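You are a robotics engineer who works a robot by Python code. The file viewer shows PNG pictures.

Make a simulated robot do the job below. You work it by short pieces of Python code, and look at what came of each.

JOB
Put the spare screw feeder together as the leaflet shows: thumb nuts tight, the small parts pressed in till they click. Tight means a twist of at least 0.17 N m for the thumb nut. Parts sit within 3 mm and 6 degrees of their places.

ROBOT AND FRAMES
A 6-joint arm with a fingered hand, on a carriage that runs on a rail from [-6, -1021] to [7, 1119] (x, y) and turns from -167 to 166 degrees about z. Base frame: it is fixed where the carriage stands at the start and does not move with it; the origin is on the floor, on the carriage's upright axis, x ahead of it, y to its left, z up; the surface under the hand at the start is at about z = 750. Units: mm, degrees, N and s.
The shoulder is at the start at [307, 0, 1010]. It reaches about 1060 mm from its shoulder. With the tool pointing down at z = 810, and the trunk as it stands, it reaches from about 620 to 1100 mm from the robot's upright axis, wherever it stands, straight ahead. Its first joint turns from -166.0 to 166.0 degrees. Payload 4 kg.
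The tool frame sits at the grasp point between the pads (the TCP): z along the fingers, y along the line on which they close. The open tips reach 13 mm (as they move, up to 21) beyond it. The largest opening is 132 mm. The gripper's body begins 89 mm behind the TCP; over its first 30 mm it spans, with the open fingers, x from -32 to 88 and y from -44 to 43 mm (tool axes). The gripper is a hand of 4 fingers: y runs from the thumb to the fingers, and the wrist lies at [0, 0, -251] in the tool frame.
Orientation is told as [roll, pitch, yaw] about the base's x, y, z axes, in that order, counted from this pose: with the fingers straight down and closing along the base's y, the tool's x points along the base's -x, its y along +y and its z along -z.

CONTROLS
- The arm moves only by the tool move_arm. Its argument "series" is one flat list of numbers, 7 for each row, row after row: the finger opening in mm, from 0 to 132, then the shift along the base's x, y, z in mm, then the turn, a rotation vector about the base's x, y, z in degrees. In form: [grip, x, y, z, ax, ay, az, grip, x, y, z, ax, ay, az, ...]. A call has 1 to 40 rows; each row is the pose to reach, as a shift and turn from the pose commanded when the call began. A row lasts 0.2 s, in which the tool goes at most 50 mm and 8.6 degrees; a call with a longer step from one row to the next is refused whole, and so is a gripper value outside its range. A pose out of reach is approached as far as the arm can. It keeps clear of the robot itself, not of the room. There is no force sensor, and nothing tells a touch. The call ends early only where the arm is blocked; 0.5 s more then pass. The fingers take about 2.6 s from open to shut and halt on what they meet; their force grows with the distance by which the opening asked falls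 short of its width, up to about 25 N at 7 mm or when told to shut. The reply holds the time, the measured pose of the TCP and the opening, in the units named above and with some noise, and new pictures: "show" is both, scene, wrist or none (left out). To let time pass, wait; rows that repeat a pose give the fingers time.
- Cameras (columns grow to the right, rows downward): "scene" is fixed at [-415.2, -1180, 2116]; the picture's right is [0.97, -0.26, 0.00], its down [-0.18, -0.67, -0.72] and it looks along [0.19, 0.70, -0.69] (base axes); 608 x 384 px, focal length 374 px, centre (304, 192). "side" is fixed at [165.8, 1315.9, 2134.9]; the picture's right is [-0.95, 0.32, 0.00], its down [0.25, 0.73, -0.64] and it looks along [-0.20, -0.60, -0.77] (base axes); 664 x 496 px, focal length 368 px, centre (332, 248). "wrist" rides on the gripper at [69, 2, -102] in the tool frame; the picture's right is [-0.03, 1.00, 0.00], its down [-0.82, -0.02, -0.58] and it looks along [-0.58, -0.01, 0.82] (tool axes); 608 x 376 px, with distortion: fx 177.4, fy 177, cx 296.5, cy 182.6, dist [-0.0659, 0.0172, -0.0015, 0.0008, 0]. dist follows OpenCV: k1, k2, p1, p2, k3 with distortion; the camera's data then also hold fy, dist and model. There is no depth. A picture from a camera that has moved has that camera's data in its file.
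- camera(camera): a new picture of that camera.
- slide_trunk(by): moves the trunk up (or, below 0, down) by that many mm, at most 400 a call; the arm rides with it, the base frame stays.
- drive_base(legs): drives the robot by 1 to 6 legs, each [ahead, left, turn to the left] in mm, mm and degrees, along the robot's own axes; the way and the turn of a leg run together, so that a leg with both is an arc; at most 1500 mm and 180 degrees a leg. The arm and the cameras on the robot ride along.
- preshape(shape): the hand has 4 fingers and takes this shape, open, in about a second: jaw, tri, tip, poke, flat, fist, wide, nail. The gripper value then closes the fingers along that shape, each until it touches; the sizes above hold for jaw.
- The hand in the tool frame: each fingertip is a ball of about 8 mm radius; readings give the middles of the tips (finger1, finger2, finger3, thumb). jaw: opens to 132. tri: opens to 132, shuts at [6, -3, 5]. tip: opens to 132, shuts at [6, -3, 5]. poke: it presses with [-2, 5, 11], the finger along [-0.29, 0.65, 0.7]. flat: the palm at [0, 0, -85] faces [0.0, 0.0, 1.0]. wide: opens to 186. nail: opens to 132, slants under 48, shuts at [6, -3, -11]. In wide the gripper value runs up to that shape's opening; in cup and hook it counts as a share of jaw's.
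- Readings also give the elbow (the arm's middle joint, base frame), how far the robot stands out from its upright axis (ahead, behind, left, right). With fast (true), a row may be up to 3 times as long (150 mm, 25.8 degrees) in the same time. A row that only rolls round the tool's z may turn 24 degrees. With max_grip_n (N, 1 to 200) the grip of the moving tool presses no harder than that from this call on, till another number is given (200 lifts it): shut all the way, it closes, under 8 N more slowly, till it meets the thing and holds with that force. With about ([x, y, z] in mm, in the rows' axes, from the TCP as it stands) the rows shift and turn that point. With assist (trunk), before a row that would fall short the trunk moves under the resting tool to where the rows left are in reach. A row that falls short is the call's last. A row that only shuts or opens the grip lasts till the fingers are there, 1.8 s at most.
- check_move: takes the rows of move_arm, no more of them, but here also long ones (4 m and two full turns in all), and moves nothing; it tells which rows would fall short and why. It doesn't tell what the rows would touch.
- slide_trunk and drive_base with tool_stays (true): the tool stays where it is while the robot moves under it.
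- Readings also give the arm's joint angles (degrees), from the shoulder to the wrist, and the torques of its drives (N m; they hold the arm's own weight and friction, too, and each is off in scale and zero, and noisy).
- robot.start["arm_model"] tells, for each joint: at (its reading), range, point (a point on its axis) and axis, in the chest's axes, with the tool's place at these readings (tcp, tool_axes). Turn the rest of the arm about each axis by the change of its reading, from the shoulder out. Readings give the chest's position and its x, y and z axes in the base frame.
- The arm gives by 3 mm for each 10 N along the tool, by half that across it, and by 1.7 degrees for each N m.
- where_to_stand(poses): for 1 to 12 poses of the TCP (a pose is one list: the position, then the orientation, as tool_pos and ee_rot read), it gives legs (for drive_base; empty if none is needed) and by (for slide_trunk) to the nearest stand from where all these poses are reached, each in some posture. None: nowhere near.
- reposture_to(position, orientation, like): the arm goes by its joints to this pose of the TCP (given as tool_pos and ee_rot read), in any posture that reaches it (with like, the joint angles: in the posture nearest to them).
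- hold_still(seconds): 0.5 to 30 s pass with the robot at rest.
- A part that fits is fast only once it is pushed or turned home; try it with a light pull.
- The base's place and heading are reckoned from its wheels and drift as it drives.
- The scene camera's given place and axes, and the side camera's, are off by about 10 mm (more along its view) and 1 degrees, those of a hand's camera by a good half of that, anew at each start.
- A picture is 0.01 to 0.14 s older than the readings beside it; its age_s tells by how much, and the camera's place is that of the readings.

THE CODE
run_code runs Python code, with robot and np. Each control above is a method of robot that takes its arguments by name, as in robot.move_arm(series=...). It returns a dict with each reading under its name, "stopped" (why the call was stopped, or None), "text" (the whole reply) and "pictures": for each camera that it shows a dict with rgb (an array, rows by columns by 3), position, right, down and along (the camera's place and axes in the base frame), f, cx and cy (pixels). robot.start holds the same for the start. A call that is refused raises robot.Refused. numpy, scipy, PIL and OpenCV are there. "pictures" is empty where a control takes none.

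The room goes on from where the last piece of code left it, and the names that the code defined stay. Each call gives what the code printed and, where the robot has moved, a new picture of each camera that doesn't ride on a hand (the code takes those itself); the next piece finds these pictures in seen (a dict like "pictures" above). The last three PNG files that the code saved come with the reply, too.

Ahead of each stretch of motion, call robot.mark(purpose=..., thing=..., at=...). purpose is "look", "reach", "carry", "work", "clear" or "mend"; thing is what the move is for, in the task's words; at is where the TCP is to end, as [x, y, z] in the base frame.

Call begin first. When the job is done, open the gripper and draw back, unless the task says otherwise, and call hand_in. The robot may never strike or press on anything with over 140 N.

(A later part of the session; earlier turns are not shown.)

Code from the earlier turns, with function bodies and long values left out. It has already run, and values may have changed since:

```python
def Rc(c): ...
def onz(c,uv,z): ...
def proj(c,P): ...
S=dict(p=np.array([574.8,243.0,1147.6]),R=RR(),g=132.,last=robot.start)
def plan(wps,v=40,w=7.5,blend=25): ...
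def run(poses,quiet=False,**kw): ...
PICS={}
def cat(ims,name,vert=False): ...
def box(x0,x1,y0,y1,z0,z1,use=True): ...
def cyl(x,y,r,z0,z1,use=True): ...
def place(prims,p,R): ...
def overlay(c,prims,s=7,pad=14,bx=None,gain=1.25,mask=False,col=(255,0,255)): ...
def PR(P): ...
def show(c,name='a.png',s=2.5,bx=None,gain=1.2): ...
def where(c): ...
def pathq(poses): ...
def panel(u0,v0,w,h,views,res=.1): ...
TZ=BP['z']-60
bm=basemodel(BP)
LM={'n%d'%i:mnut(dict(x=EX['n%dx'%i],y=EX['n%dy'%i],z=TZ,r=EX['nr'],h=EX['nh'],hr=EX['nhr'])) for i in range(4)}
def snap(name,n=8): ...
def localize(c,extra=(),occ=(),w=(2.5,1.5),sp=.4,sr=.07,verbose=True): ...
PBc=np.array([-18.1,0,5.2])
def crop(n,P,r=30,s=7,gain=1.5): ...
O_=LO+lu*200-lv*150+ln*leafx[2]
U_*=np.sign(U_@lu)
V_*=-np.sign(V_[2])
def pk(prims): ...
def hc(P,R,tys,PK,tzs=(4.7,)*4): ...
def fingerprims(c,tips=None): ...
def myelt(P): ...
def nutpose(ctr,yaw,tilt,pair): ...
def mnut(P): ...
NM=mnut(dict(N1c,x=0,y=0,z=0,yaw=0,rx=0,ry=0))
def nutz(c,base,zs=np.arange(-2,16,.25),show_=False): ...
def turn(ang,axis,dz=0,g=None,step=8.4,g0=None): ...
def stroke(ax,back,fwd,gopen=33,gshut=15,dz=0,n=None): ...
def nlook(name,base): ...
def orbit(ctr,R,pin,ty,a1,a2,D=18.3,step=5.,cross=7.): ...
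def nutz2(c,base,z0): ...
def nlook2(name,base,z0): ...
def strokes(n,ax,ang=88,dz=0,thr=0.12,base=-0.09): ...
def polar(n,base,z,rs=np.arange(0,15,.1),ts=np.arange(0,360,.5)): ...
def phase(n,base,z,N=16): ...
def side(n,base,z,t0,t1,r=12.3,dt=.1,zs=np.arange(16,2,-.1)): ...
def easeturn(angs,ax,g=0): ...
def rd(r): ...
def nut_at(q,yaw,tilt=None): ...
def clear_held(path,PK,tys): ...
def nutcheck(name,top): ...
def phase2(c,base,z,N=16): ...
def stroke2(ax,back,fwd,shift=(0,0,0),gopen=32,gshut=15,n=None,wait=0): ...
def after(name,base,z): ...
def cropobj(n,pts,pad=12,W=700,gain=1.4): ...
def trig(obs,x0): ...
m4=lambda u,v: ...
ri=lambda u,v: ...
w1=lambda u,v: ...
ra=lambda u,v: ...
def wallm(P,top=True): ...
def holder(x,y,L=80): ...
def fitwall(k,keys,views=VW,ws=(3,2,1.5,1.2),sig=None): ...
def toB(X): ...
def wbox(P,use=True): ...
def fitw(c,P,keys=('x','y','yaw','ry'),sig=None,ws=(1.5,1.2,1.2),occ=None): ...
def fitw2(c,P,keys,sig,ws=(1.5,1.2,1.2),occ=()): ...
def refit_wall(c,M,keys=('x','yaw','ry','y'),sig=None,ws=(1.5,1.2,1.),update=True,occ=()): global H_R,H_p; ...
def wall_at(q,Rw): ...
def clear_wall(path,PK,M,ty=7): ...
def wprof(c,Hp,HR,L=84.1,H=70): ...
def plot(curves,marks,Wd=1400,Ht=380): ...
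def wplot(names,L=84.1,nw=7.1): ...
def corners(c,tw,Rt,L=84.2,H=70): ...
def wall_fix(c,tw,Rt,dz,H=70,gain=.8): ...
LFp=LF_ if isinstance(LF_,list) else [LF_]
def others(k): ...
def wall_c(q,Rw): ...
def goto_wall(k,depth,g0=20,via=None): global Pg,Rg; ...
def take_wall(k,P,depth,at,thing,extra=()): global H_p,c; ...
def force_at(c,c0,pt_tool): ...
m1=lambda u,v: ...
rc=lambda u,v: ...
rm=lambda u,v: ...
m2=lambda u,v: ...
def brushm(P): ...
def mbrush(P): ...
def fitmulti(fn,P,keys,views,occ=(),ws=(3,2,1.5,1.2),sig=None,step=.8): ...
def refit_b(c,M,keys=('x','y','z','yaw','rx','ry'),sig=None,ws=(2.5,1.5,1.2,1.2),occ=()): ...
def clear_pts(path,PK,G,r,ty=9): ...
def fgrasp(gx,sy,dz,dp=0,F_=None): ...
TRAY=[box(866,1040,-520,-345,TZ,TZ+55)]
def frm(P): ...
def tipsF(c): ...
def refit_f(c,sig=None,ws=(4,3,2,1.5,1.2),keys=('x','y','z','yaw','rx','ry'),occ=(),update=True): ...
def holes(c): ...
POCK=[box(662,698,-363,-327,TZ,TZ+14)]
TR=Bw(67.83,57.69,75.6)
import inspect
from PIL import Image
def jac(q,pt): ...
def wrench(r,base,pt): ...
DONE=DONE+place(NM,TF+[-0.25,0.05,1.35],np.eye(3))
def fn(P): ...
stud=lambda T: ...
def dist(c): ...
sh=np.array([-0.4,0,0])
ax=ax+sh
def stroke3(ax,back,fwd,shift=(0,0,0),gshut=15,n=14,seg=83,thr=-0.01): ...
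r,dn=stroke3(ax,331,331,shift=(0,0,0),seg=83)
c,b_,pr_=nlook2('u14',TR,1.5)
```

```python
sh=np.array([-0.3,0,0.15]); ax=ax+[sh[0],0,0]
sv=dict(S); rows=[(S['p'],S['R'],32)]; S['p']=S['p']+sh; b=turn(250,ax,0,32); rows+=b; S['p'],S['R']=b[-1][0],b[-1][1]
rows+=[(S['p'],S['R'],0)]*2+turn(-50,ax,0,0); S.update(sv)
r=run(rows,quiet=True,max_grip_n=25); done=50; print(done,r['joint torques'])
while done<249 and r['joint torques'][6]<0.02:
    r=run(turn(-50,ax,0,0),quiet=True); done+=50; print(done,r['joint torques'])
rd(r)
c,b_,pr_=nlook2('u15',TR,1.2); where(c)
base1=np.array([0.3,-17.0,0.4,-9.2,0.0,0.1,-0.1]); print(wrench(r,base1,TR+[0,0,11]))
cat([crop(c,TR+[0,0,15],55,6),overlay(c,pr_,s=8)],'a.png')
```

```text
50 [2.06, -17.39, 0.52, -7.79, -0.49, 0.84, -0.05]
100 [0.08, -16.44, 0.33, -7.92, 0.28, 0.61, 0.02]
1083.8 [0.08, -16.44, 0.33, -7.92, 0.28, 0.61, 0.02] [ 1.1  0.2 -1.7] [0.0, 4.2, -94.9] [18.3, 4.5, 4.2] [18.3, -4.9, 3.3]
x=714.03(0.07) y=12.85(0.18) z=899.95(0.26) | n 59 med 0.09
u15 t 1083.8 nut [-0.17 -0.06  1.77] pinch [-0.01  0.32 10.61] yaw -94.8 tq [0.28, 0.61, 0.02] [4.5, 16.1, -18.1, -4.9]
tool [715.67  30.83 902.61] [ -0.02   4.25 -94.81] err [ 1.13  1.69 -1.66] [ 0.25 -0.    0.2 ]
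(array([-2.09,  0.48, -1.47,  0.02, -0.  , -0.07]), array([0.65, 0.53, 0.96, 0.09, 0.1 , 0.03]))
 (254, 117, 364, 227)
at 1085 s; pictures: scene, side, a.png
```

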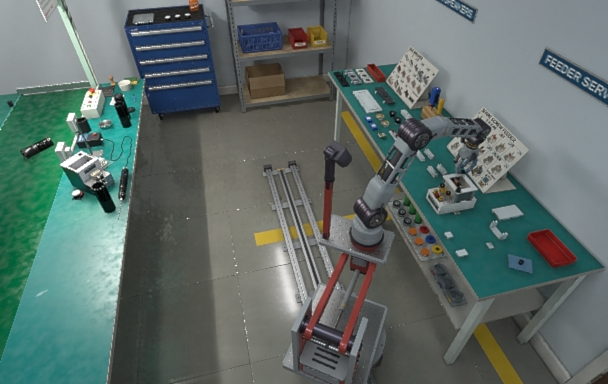

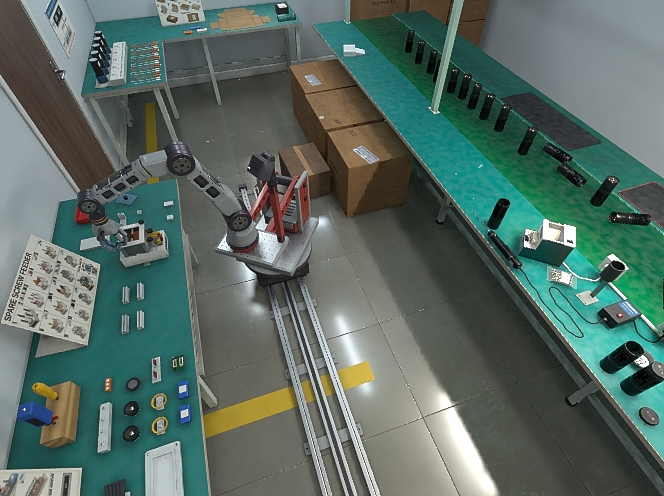

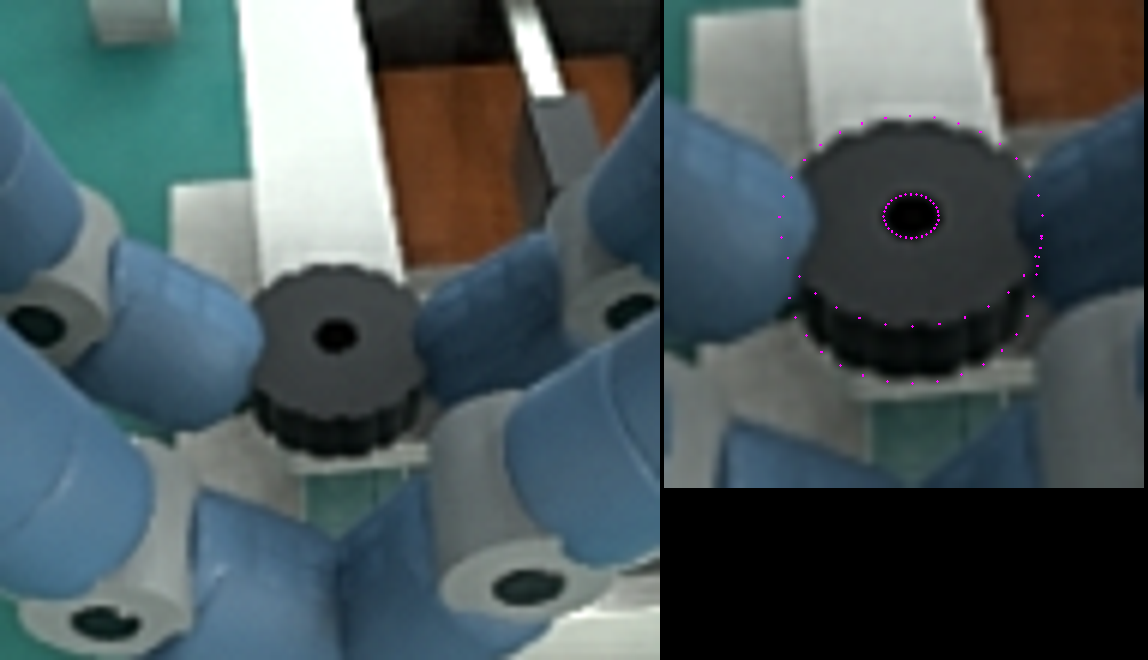

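```python
NBr=TR+[-0.2,0.1,0]; print(phase2(c,NBr,TR[2]+14.1))
r=run(turn(-41,ax,0,0),quiet=True,max_grip_n=200); rd(r); print(wrench(r,base1,TR+[0,0,11]))
c,b_,pr_=nlook2('u16',TR,1.2); where(c); print(phase2(c,NBr,TR[2]+14.1))
cat([crop(c,TR+[0,0,15],55,6),overlay(c,pr_,s=8)],'a.png')
```

```text
(5.2, 0.17)
1088.3 [-0.11, -17.4, 0.41, -7.55, 0.54, 0.7, 0.04] [ 0.8  0.5 -1.1] [-0.2, 4.2, -135.8] [18.3, 4.5, 4.2] [18.3, -4.9, 3.3]
(array([-2.87,  1.12, -0.88,  0.04, -0.01, -0.1 ]), array([0.68, 0.52, 0.96, 0.09, 0.1 , 0.03]))
x=714.19(0.13) y=12.84(0.13) z=900.16(0.25) | n 57 med 0.09
u16 t 1088.3 nut [-0.01 -0.07  1.99] pinch [ 0.02 -0.05 10.62] yaw -135.8 tq [0.54, 0.7, 0.04] [4.5, 16.1, -16.8, -4.9]
tool [726.9   25.15 902.63] [  -0.2     4.28 -135.84] err [ 1.18  1.34 -1.64] [ 0.34 -0.06  0.17]
(0.8, 0.03)
 (254, 117, 364, 227)
at 1089 s; pictures: scene, side, a.png
```

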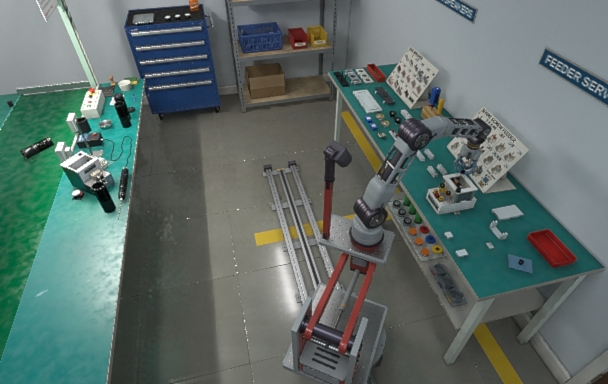

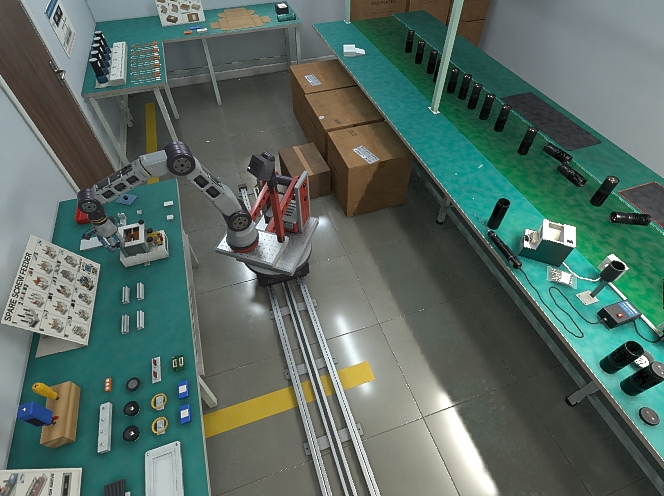

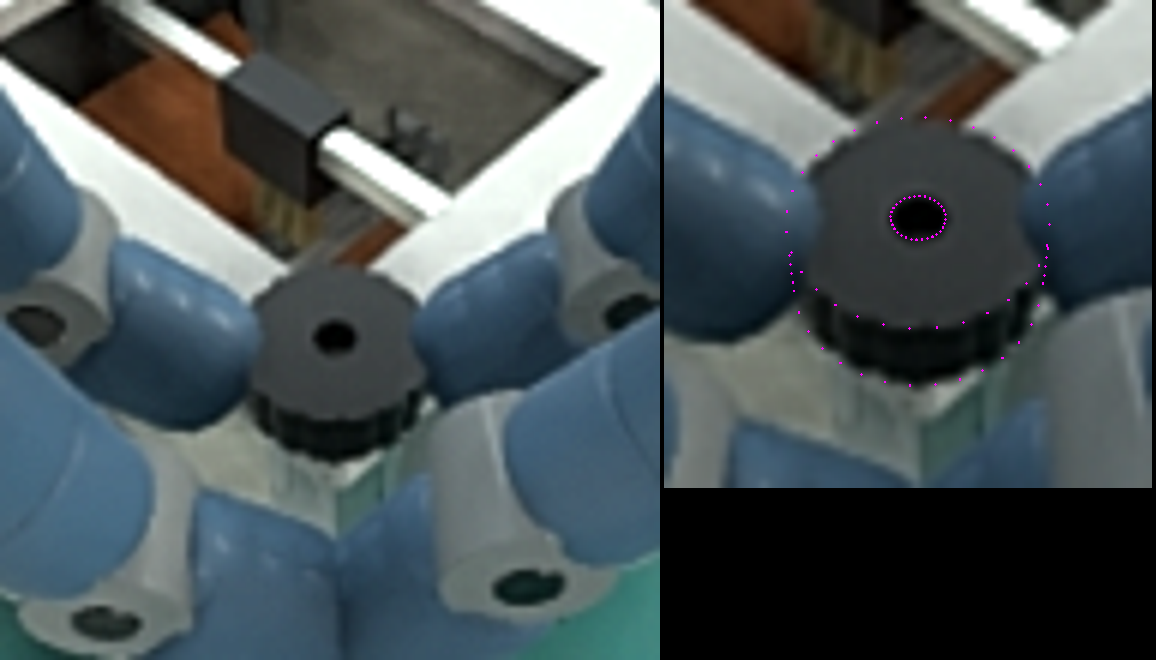

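```python
r=run(turn(-50,ax,0,0),quiet=True); rd(r); print(wrench(r,base1,TR+[0,0,11]))
c,b_,pr_=nlook2('u17',TR,1.2); where(c); print(phase2(c,NBr,TR[2]+14.1))
cat([crop(PICS[n],TR+[0,0,10],24,9,gain=2.0) for n in ('u15','u16','u17')],'a.png')
```

```text
1092.8 [-1.0, -16.5, 0.33, -8.98, 0.62, 0.11, 0.14] [-0.3  1.4 -1.6] [-0.1, 4.2, 174.3] [18.3, 4.5, 4.2] [18.3, -4.9, 3.3]
(array([-0.39,  2.53, -0.79, -0.02,  0.  , -0.2 ]), array([0.66, 0.53, 0.98, 0.09, 0.1 , 0.03]))
x=714.14(0.19) y=12.87(0.06) z=899.86(0.27) | n 57 med 0.09
u17 t 1092.8 nut [-0.06 -0.04  1.69] pinch [-0.21  0.02 10.72] yaw 174.4 tq [0.62, 0.11, 0.14] [4.5, 16.1, -16.8, -4.9]
tool [731.56  11.21 902.74] [ -0.02   4.33 174.39] err [ 0.96  1.54 -1.53] [-0.01 -0.33  0.4 ]
(20.2, 0.14)
 (285, 152, 333, 200)
 (285, 152, 333, 200)
 (285, 152, 333, 200)
at 1094 s; pictures: scene, side, a.png
```

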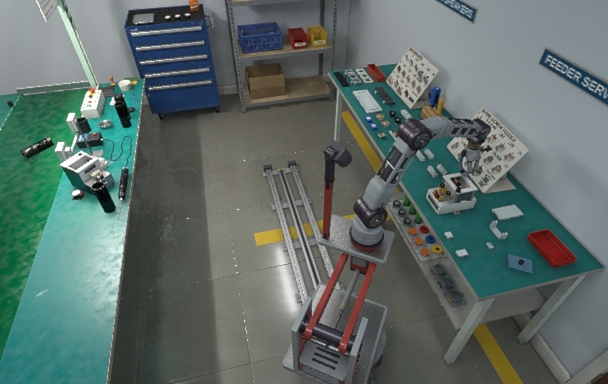

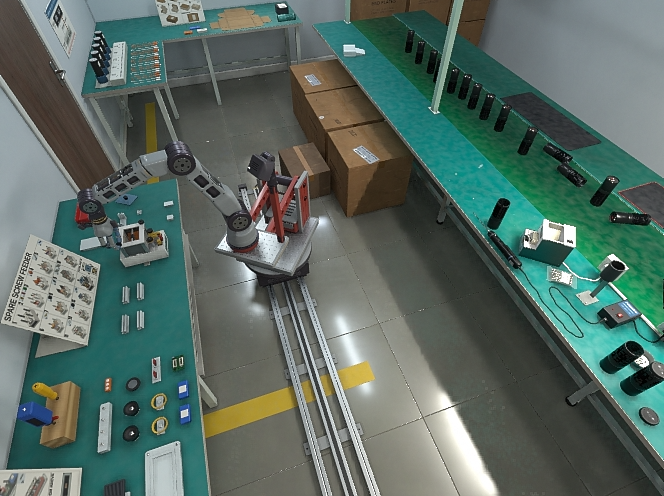

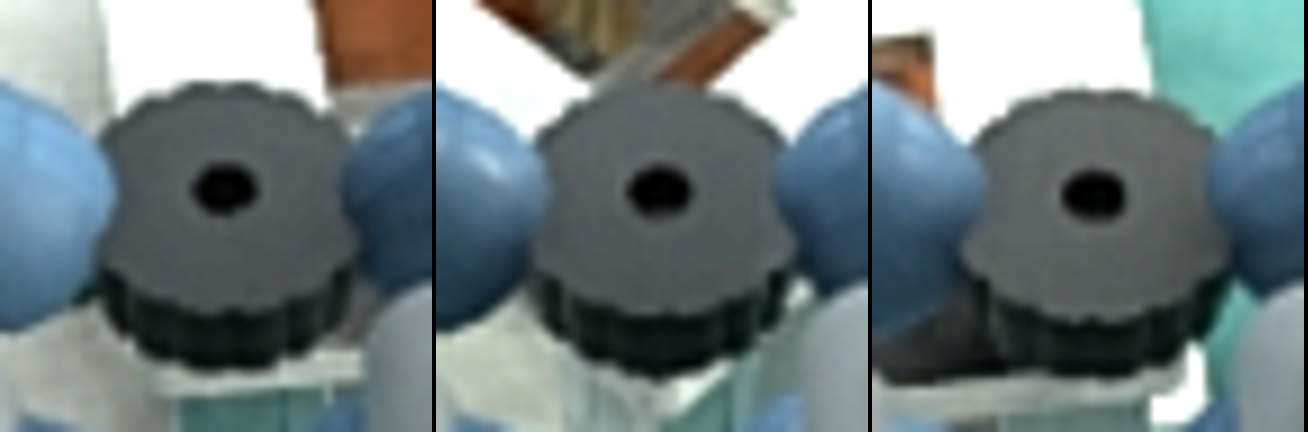

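```python
r=run(turn(-25,ax,0,0),quiet=True); rd(r); print(wrench(r,base1,TR+[0,0,11]))
c,b_,pr_=nlook2('u18',TR,1.2); where(c); print(phase2(c,NBr,TR[2]+14.1))
show(c,'a.png',2)
```

```text
1096.7 [-1.1, -16.37, 0.28, -8.95, 0.63, -0.03, 0.21] [0.  1.  0.4] [0.1, 4.2, 149.4] [18.3, 4.5, 4.2] [18.3, -4.9, 3.3]
(array([ 0.15,  2.72, -1.09, -0.03, -0.  , -0.26]), array([0.65, 0.52, 0.97, 0.09, 0.1 , 0.03]))
x=714.19(0.14) y=13.00(0.10) z=900.24(0.24) | n 59 med 0.05
u18 t 1096.7 nut [-0.01  0.09  2.06] pinch [-0.48  0.41 11.11] yaw 149.4 tq [0.63, -0.03, 0.21] [4.5, 16.1, -16.8, -4.9]
tool [728.93   4.34 903.11] [  0.07   4.27 149.41] err [ 0.76  1.94 -1.16] [-0.2  -0.2   0.41]
(3.7, 0.05)
at 1098 s; pictures: scene, side, a.png
```

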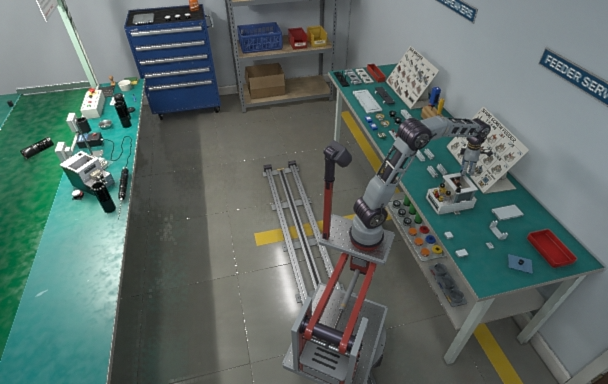

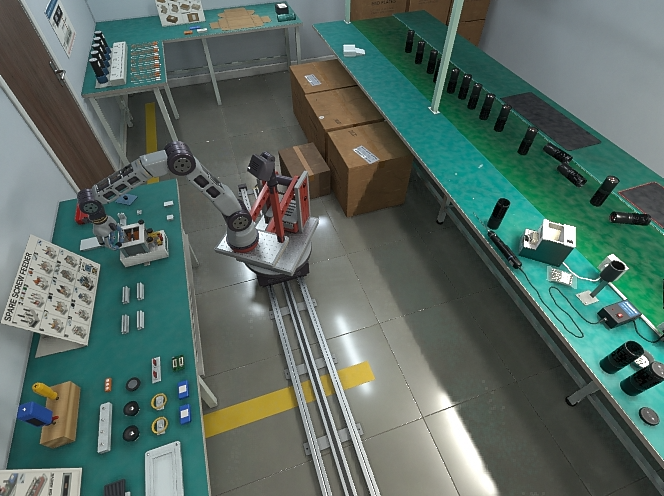

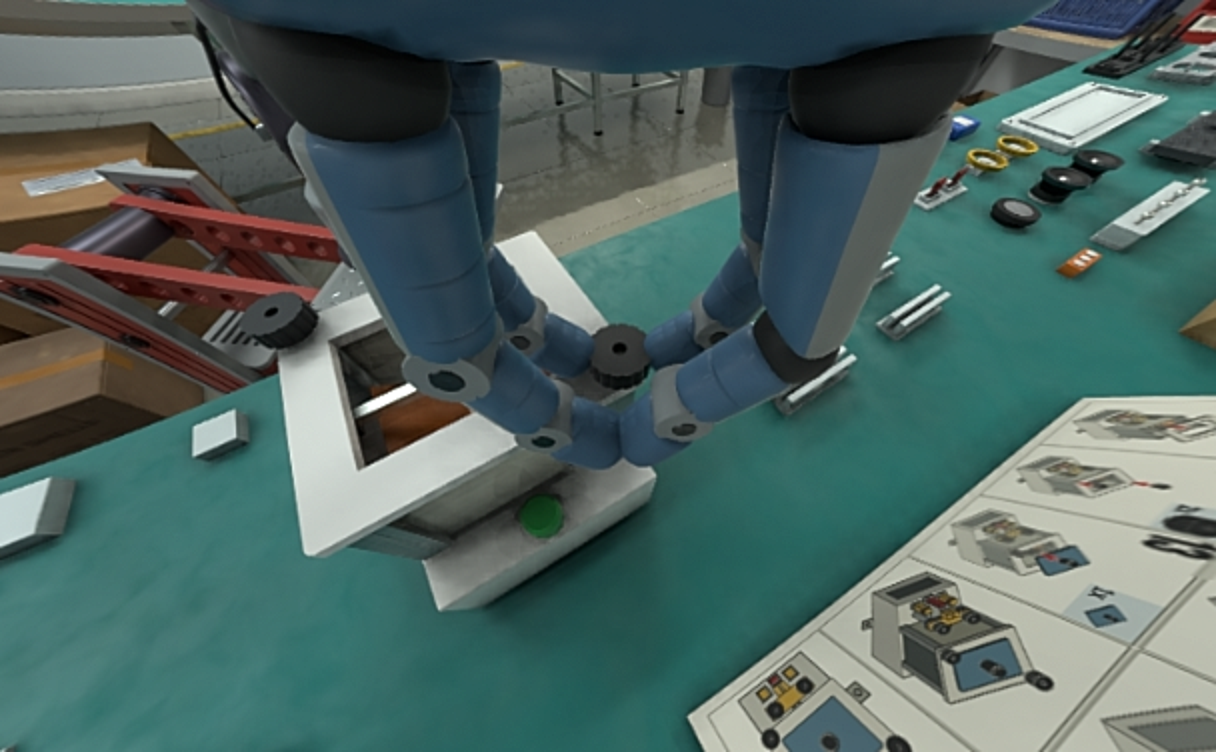

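```python
DONE=DONE+place(NM,TR+[-0.1,0.05,1.5],np.eye(3))
print(LFp)
vs=[k for k in PICS if isinstance(k,str) and k[0] in 'tu' and k[1:].isdigit()]; print(vs)
LC=np.array([750,-474,755.])
good=[]
for k,v in PICS.items():
    if isinstance(v,dict) and v['rgb'].shape[0]==376 and isinstance(k,str):
        uv=proj(v,LC)[0]; dd_=np.linalg.norm(v['position']-LC)
        if (LC-v['position'])@Rc(v)[2]>0.45*dd_ and 20<uv[0]<590 and 15<uv[1]<330 and dd_<420: good.append((k,round(dd_),'e' in v))
print(good)
```

```text
[{'v': array([[ 868.,  -45.,  750.],
       [1040.,  -50.,  750.],
       [1065.,  400.,  750.],
       [ 893.,  400.,  750.],
       [ 868.,  -45.,  760.],
       [1040.,  -50., 1040.],
       [1065.,  400., 1040.],
       [ 893.,  400.,  760.]]), 'n': 4, 'smooth': False, 'use': True}]
['t1', 't2', 't3', 't4', 't5', 't6', 't7', 't8', 't9', 't10', 't11', 't12', 't13', 't14', 't15', 'u1', 'u2', 'u3', 'u4', 'u5', 'u6', 'u7', 'u8', 'u9', 'u10', 'u11', 'u12', 'u13', 'u14', 'u15', 'u16', 'u17', 'u18']
[('y2a', 398, True), ('y2b', 387, True), ('r1', 363, True), ('r2', 351, True), ('r3', 351, True), ('g1', 300, True), ('g2', 292, True), ('g3', 292, True), ('p1', 308, True), ('p2', 271, True), ('p3', 267, True), ('p4', 267, True), ('p5', 243, True), ('p6', 281, True), ('p7', 251, True), ('p8', 269, True), ('p9', 269, True), ('p10', 263, True), ('p11', 256, True), ('p12', 241, True), ('p13', 241, True), ('p14', 270, True), ('p15', 268, True), ('p16', 272, False), ('p17', 272, False), ('q1', 226, False), ('q2', 200, False), ('q3', 201, False), ('q4', 210, False), ('fa', 315, True), ('fe', 315, False), ('u1', 235, True), ('u2', 221, True), ('u3', 222, True)]
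at 1098 s; pictures: none, as the robot has not moved
```

```python
pts=[LC+[dx,dy,dz] for dx in(-62,62) for dy in (-62,62) for dz in (-5,35)]
ims=[cropobj(n,pts,pad=2,W=440) for n in ['q1','ra','p7','fa','u1','g1','r1','w5','m4']]
cat([cat(ims[i:i+3],None) for i in (0,3,6)],'a.png',vert=True)
ims=[]
for n in ['u9','u10','u11','u18','t7']:
    pass
im1=show('u10',None,3.2,(390,170,608,376),1.1).rotate(90,expand=True); im2=show('u9',None,3.2,(200,0,480,170),1.1)
cat([im1,im2],'b.png')
```

```text
at 1098 s; pictures: a.png, b.png
```

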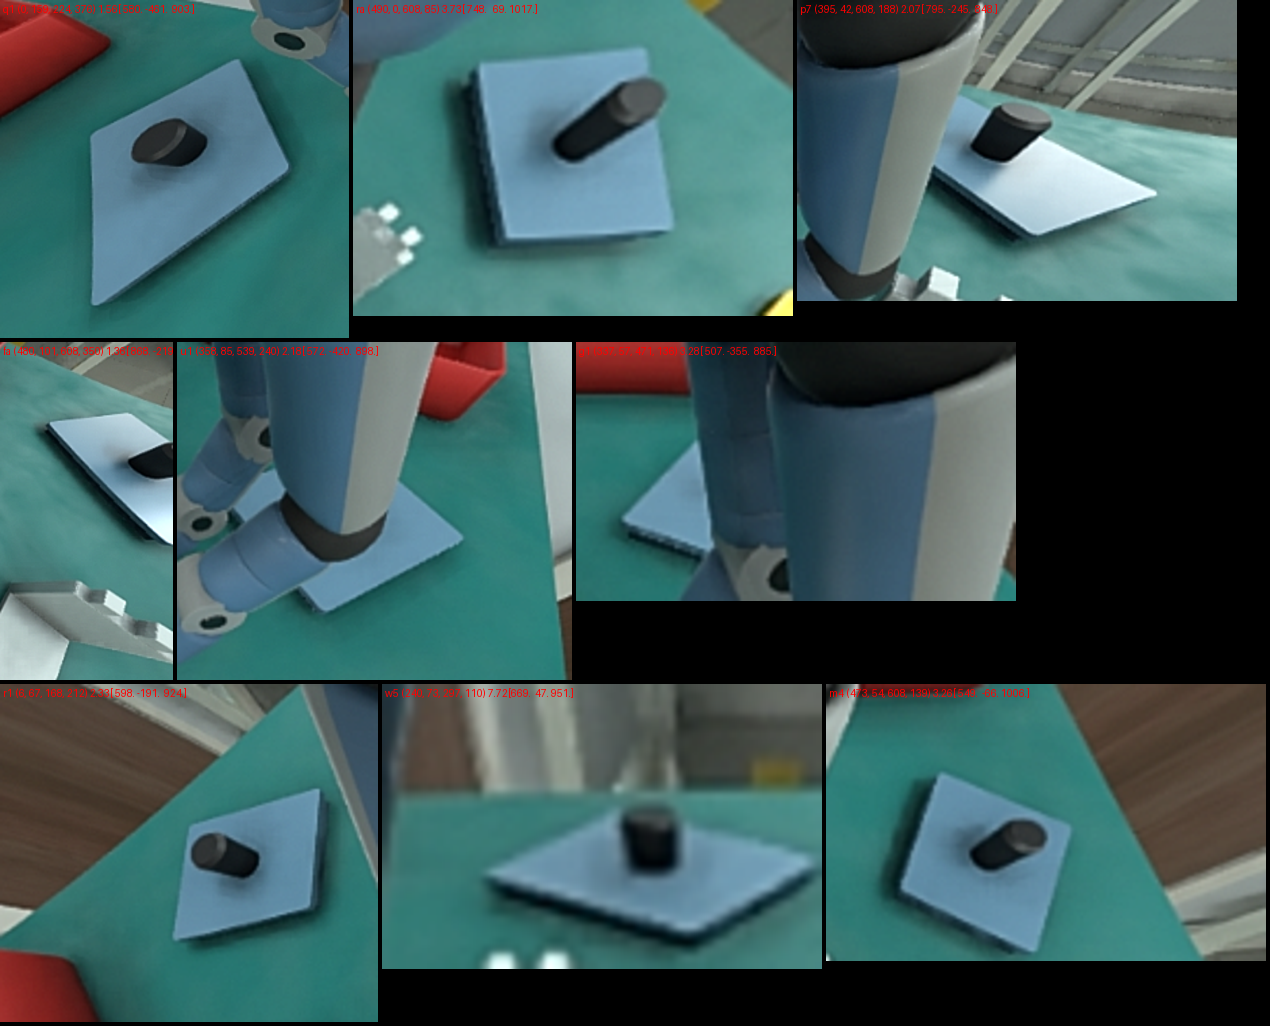

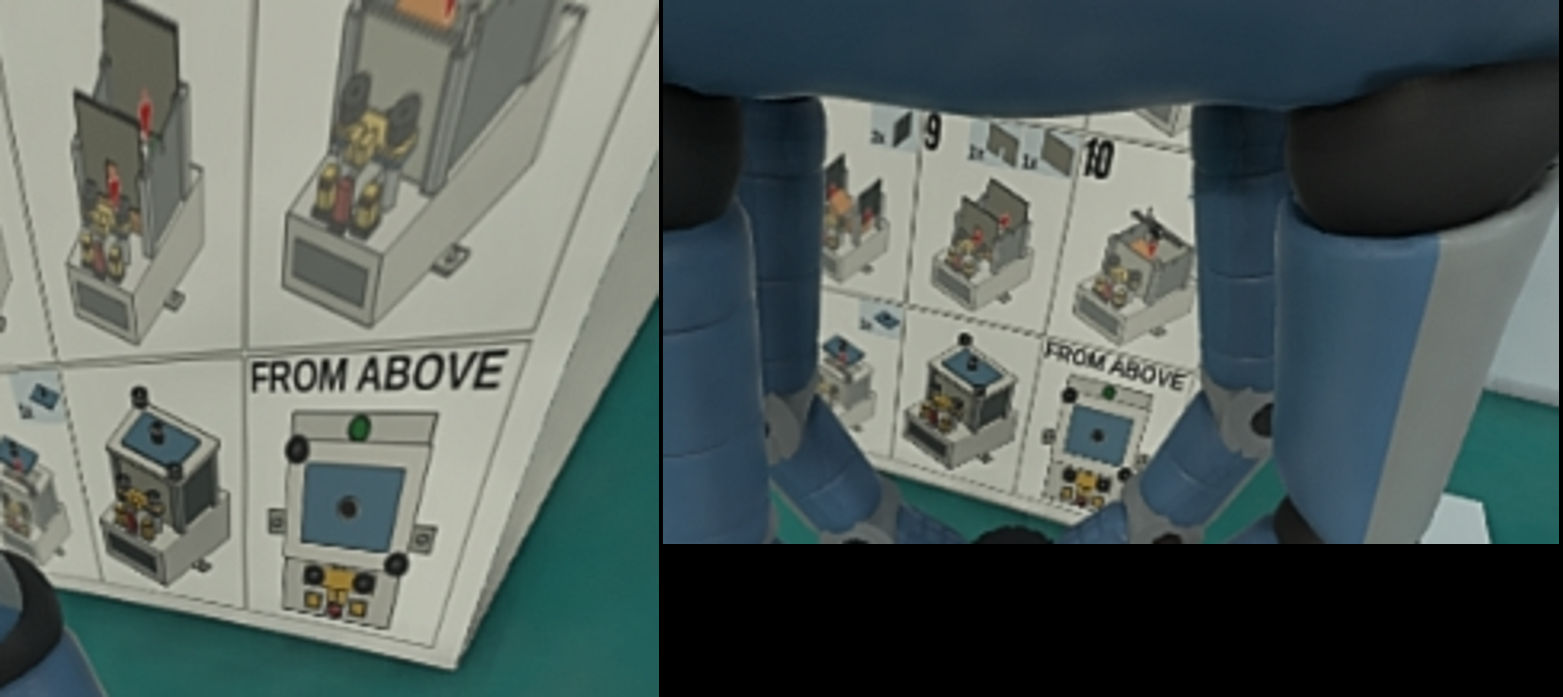

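```python
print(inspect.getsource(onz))
def bp(n,bx,s,uvs,z):
    c_=PICS[n]; return np.array([onz(c_,607-(bx[0]+u/s-.5),375-(bx[1]+v/s-.5),z) for u,v in uvs])
for z in (754,758,762):
    A1=bp('q1',(2,159),1.56,[(92,135),(238,60),(289,168),(94,304)],z); A2=bp('r1',(3,67),2.33,[(189,142),(321,105),(315,223),(174,255)],z)
    print(z,A1[:,:2].round(1).tolist(),A2[:,:2].round(1).tolist())
```

```text
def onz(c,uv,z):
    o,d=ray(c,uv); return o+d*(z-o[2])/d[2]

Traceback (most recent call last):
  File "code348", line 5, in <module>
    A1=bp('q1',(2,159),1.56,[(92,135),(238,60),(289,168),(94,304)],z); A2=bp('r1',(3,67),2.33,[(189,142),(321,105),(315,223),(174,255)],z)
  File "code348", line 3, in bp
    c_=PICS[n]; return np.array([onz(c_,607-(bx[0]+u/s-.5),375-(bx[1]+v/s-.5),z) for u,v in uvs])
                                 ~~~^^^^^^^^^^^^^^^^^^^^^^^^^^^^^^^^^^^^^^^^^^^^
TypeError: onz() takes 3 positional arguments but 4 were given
at 1098 s; pictures: none, as the robot has not moved
```

```python
def bp(n,bx,s,uvs,z):
    c_=PICS[n]; return np.array([onz(c_,(607-(bx[0]+u/s-.5),375-(bx[1]+v/s-.5)),z) for u,v in uvs])
for z in (754,758,762):
    A1=bp('q1',(2,159),1.56,[(92,135),(238,60),(289,168),(94,304)],z); A2=bp('r1',(3,67),2.33,[(189,142),(321,105),(315,223),(174,255)],z)
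    print(z,A1[:,:2].round(1).tolist(),A2[:,:2].round(1).tolist())
```

```text
754 [[807.9, -465.8], [763.7, -528.8], [685.5, -474.7], [730.0, -411.9]] [[770.3, -541.1], [688.8, -484.6], [729.6, -419.7], [811.8, -477.8]]
758 [[801.8, -465.7], [758.8, -527.0], [682.6, -474.3], [725.9, -413.2]] [[766.2, -532.9], [686.6, -477.7], [726.5, -414.3], [806.8, -471.0]]
762 [[795.7, -465.6], [753.8, -525.1], [679.8, -474.0], [721.9, -414.6]] [[762.2, -524.7], [684.5, -470.8], [723.4, -408.9], [801.8, -464.3]]
at 1098 s; pictures: none, as the robot has not moved
```

```python
def lidm(P,plug=True):
    # origin: centre of the plate's top; x short side, y long side
    o=[box(-P['a']/2,P['a']/2,-P['b']/2,P['b']/2,-P['t'],0)]
    if plug: o+=[box(-P['pa']/2,P['pa']/2,-P['pb']/2,P['pb']/2,TZ-P['z'],-P['t'])]
    o+=[cyl(P['kx'],P['ky'],P['kr'],0,P['kh'])]
    return o
def mlid(P):
    o,R_=PR(P); return place(lidm(P),o,R_)
PL=dict(x=742,y=-470,z=760.5,yaw=55,a=75,b=94,t=4,pa=68,pb=88,kx=0,ky=0,kr=9,kh=25)
for n in ['q1','q2','q3','q4']:
    cc=PICS[n]; localize(cc,occ=fingerprims(cc))
vsL=['u1','u2','r1','p7','fa','m4','ra']
PL=fitmulti(mlid,PL,['x','y','z','yaw','a','b','kx','ky','kr','kh'],vsL,ws=(7,5,3,2),sig=dict(x=8,y=8,yaw=8,a=8,b=8,kh=8,kx=5,ky=5))
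ims=[overlay(n,mlid(PL),s=3.5,pad=6,mask=True) for n in vsL+['q1']]
cat([cat(ims[:4],None),cat(ims[4:],None)],'a.png',vert=True)
```

```text
no base in view
no base in view
no base in view
no base in view
x=743.33(0.05) y=-471.74(0.06) z=758.95(0.04) yaw=55.92(0.06) a=75.62(0.10) b=94.45(0.11) kx=1.22(0.15) ky=0.76(0.16) kr=9.45(0.09) kh=25.69(0.19) | n 1315 med 0.54
at 1098 s; pictures: a.png
```

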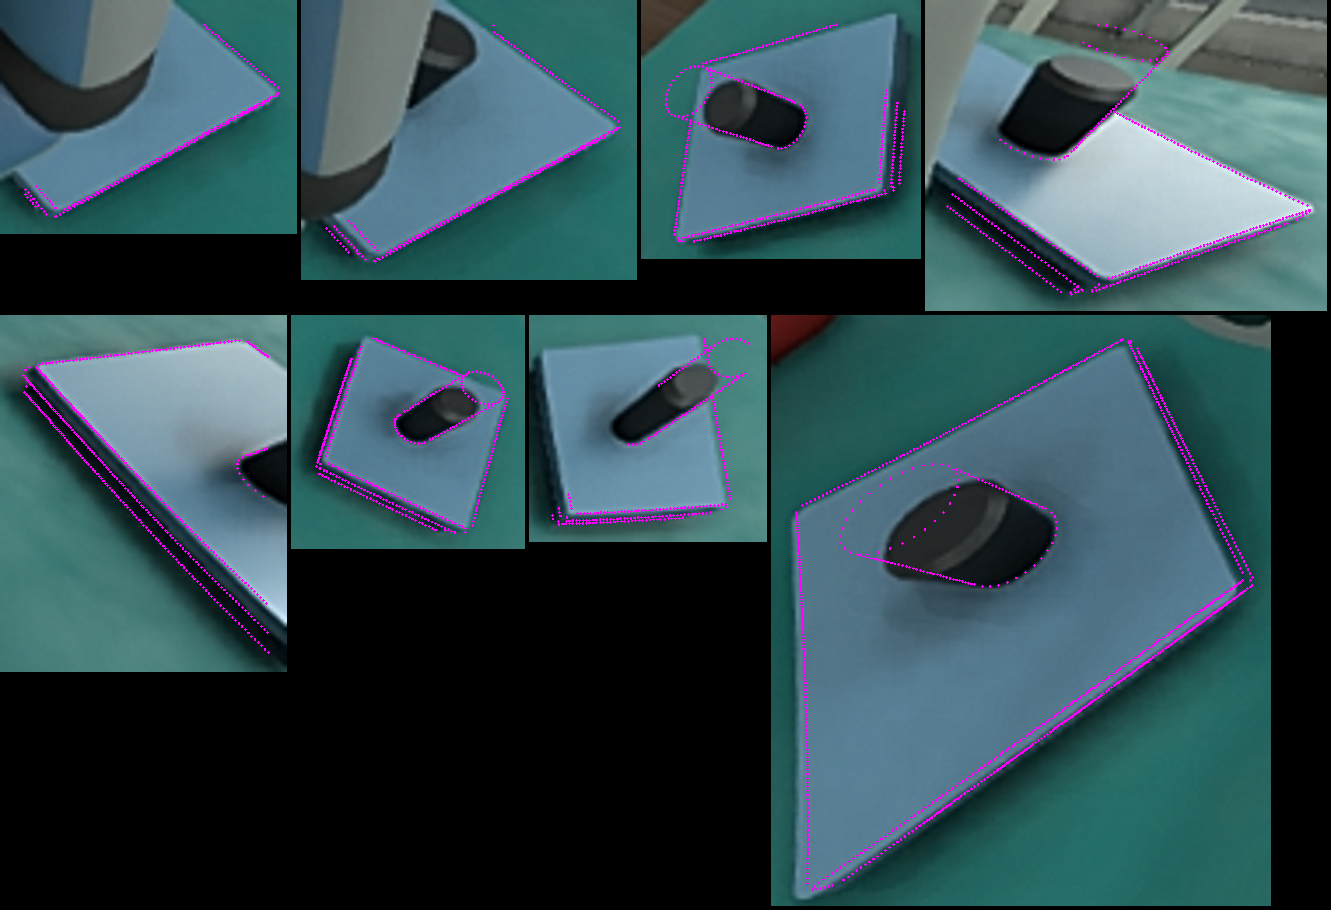

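```python
PL['kh']=19.5; PL['t']=3
vsL=['u1','u2','r1','r2','p7','p8','fa','m4','g1']
PL=fitmulti(mlid,PL,['x','y','z','yaw','a','b','kx','ky','kr','kh','t'],vsL,ws=(3,2,1.5),sig=dict(x=8,y=8,yaw=8,a=8,b=8,kh=8,kx=5,ky=5,t=1))
ims=[overlay(n,mlid(PL),s=4,pad=6,mask=True) for n in ['u2','r1','p7','fa','m4']]
cat([cat(ims[:3],None),cat(ims[3:],None)],'a.png',vert=True)
# leaflet: locate the last panel
print(O_,U_,V_)
full=panel(-10,-10,460,330,['L1'],res=.5); Image.fromarray(full).save('b.png')
```

```text
x=743.44(0.03) y=-471.95(0.06) z=758.24(0.05) yaw=55.60(0.05) a=75.40(0.09) b=95.35(0.07) kx=1.15(0.15) ky=0.78(0.18) kr=9.35(0.08) kh=18.74(0.16) t=2.68(0.05) | n 1945 med 0.28
[944.   186.5  888.56] [-0.06 -1.    0.  ] [-0.5   0.03 -0.87]
at 1098 s; pictures: a.png, b.png
```

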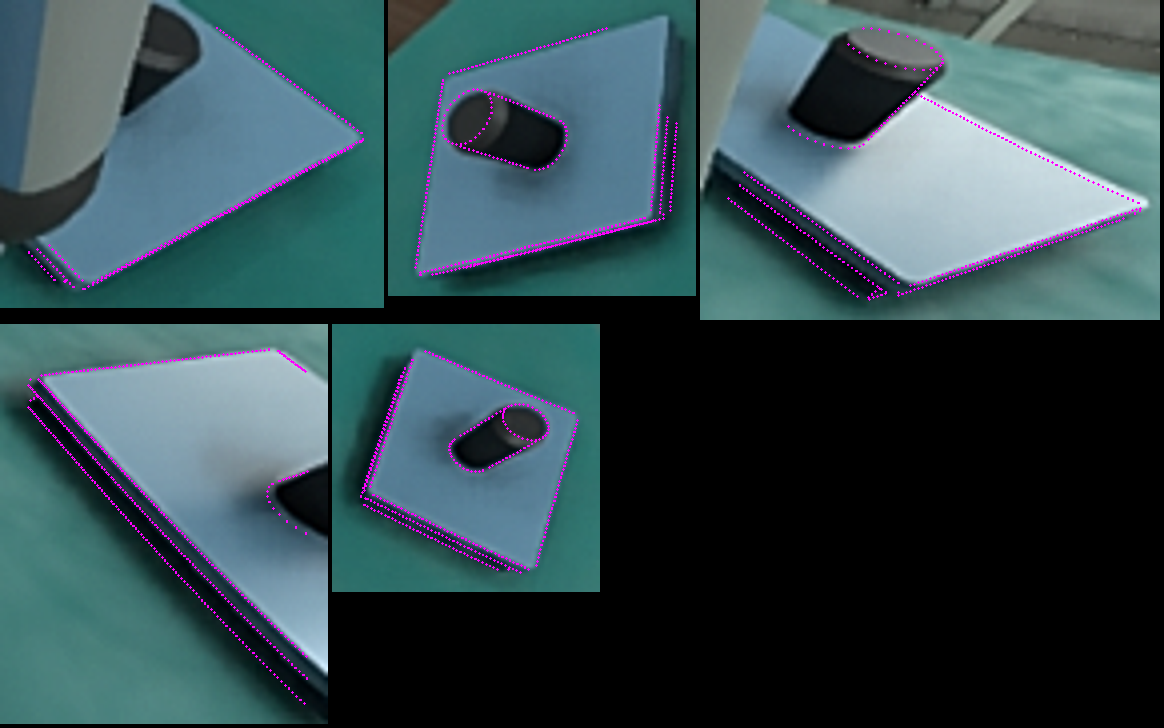

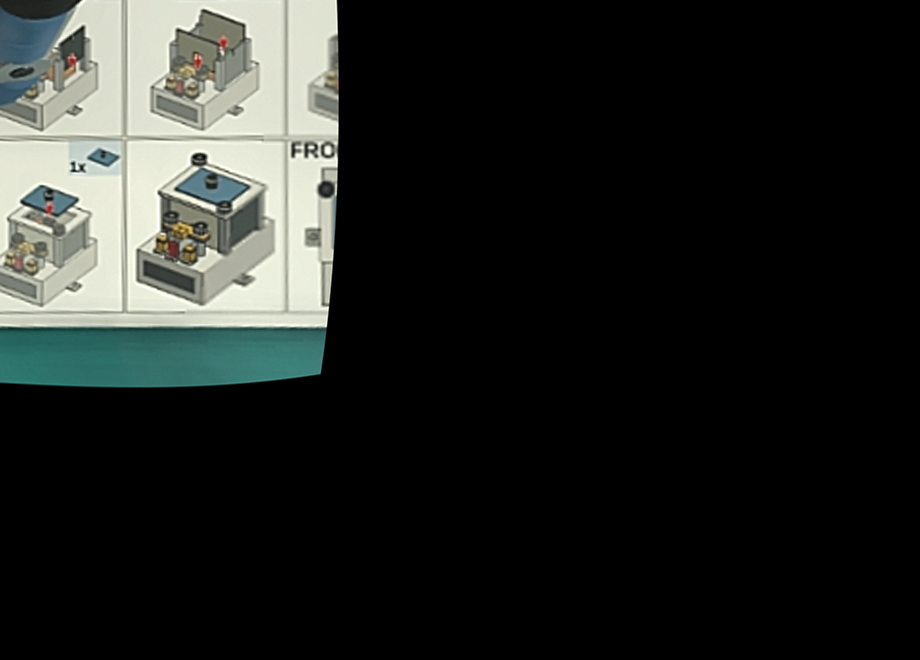

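```python
A=panel(130,55,90,95,['u10'],res=.125); B_=panel(-30,55,165,95,['L1'],res=.125)
cat([Image.fromarray(A)],'a.png'); Image.fromarray(B_).save('b.png')
Image.fromarray(panel(-195,-125,420,280,['L2'],res=.3)).save('c.png')
```

```text
at 1098 s; pictures: a.png, b.png, c.png
```

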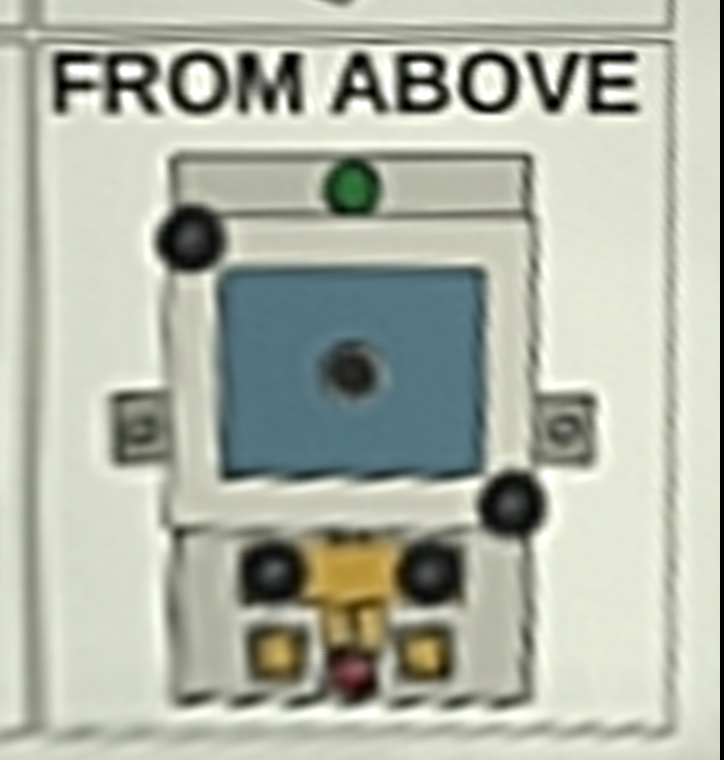

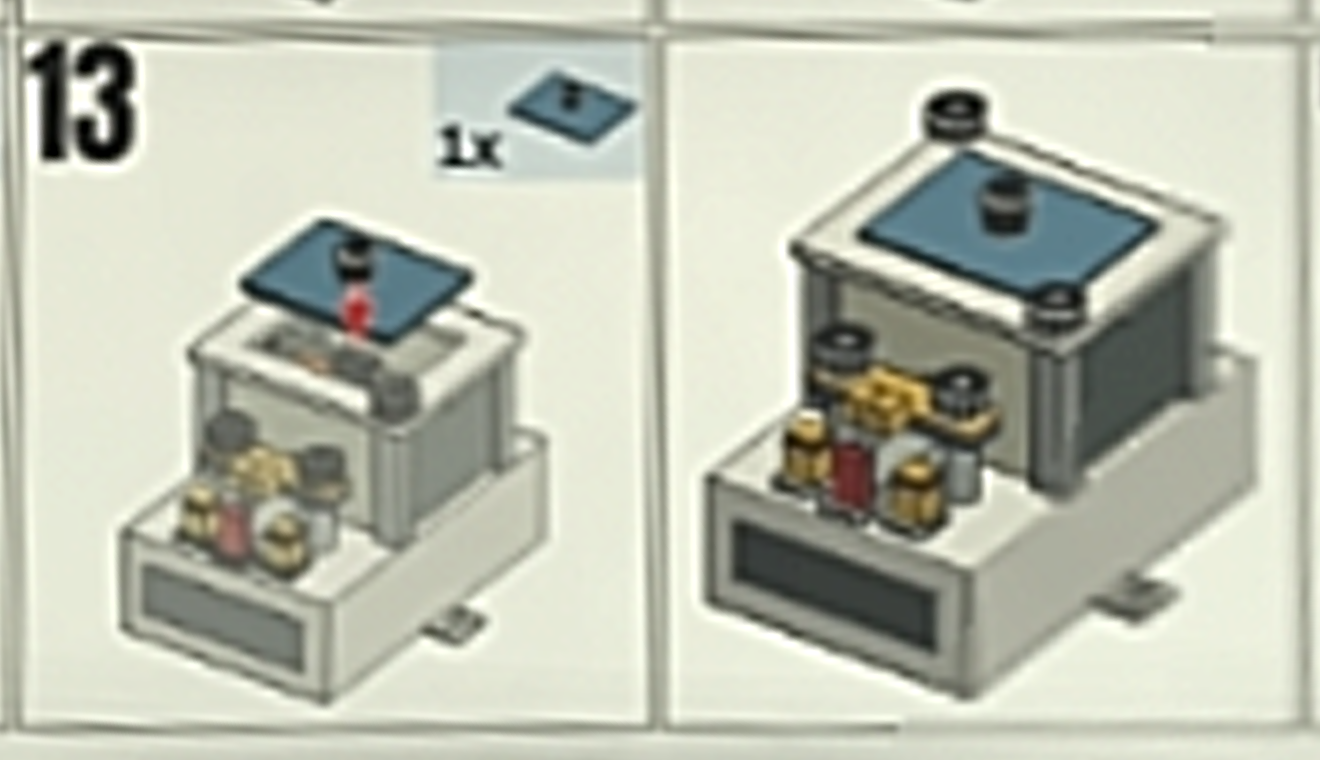

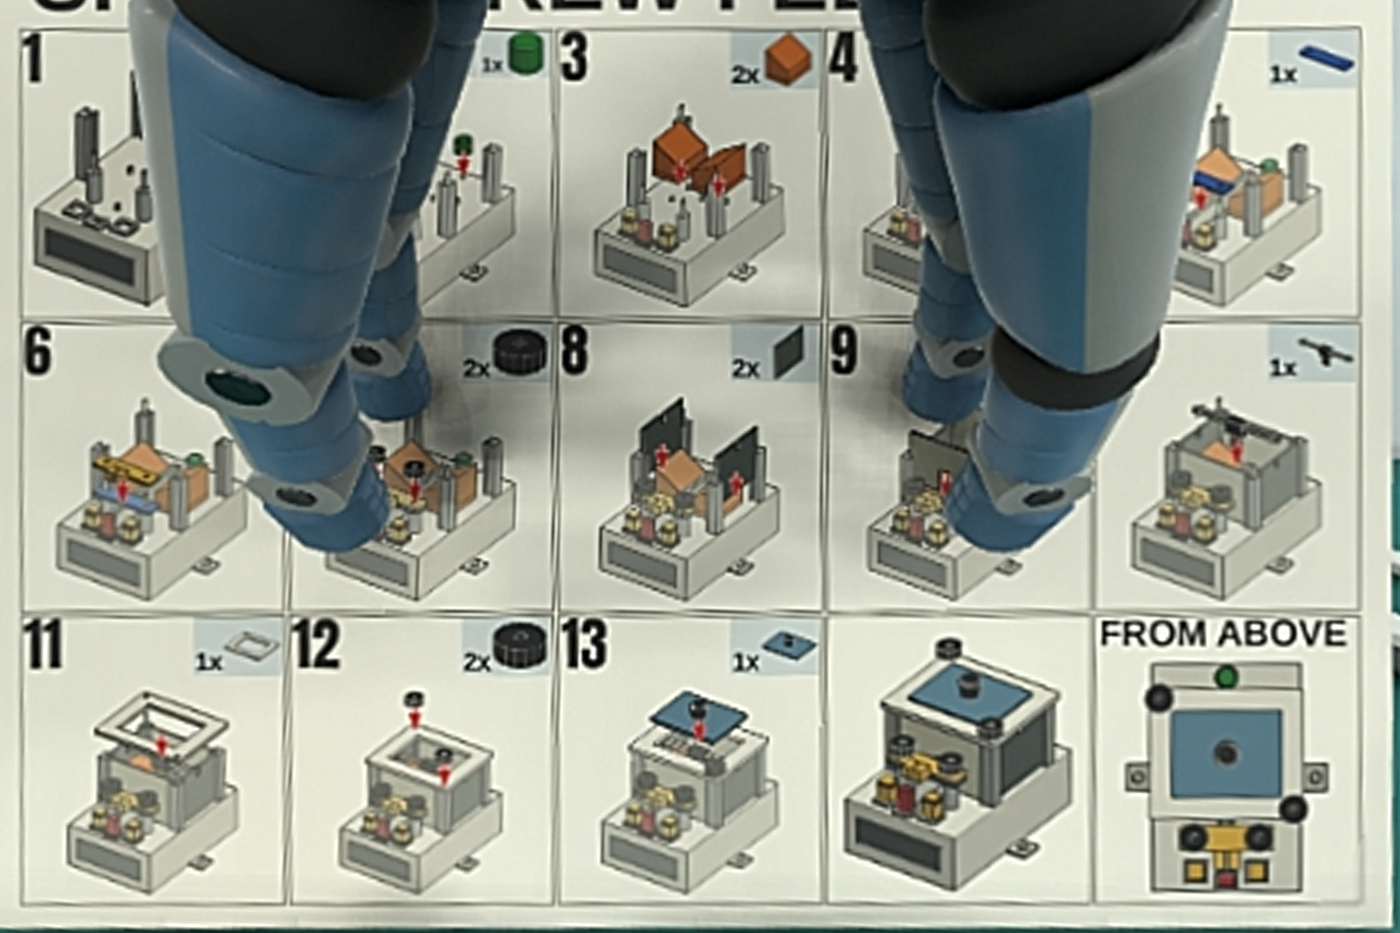

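```python
OB=bm+DONE+LM['w1']+LM['w2']+LM['U']+POCK+(TRAY if isinstance(TRAY,list) else [TRAY])+LFp; PK=pk(OB); PK2=pk(OB+mlid(PL))
p0,R0s=S['p'].copy(),S['R'].copy(); piv=p0+R0s@PBc; err=np.array([0.,0.5,-1.0])
KG=np.array([744,-471.2,758.3+12.5]); YG=-124.4
tgt=KG+[0,0,32]-err
pts=[(piv+[0,0,20],-210,36,10),(piv+[0,-30,48],-200,36,25),(np.r_[728,-200,piv[2]+35],-168,36,42),(np.r_[740,-400,880],-136,36,42),(tgt+[0,8,22],-126,36,28),(tgt,YG,36,11)]
S['g']=36.
path=[(p0,R0s,36.)]+plan([(*nutpose(q,yaw,4,'B'),g,v) for q,yaw,g,v in pts],w=8.3)
S['g']=0.
cl=[hc(P_,R_,26.2,PK2)[0] for P_,R_,g in path]; print(len(path),cl); Q=pathq(path); print(Q[[0,-1]],Q[:,-1].max())
assert min(cl[2:])>5 and Q[:,-1].max()<1 and np.abs(Q[:,5]).max()<170
robot.mark(purpose='clear',thing='thumb nut',at=[float(x) for x in path[3][0]])
r=run(path[:4],quiet=True)
robot.mark(purpose='reach',thing='lid',at=[float(x) for x in nutpose(KG,YG,4,'B')[0]])
r=run(path[4:],quiet=True); rd(r)
c=snap('v1'); localize(c,occ=fingerprims(c)); p,R=where(c)
show(c,'a.png',2)
```

```text
19 [3.9, 6.6, 13.6, 27.0, 38.6, 48.8, 45.7, 47.7, 72.8, 94.6, 122.7, 123.3, 112.6, 99.8, 77.1, 57.1, 41.6, 32.7, 23.5]
[[ 43.59  16.08  91.    -2.73  69.87 130.63   0.  ]
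 [ 88.47  41.34  64.13   4.14  74.68  -2.82   0.  ]] 0.0
1103.2 [0.62, -26.03, 0.38, -8.52, 0.06, 0.04, -0.08] [ 0.1  1.5 -0.1] [-0.2, 4.3, -124.1] [18.4, 25.8, 5.6] [17.7, -27.2, 4.9]
loc e [ 0.14 -0.95 -0.68 -0.11 -0.07  0.04] n 63 med 0.14
tool [ 754.44 -455.91  809.33] [  -0.12    4.27 -124.06] err [ 0.45  1.19 -0.92] [ 0.28 -0.05  0.35]
at 1103 s; pictures: scene, side, a.png
```

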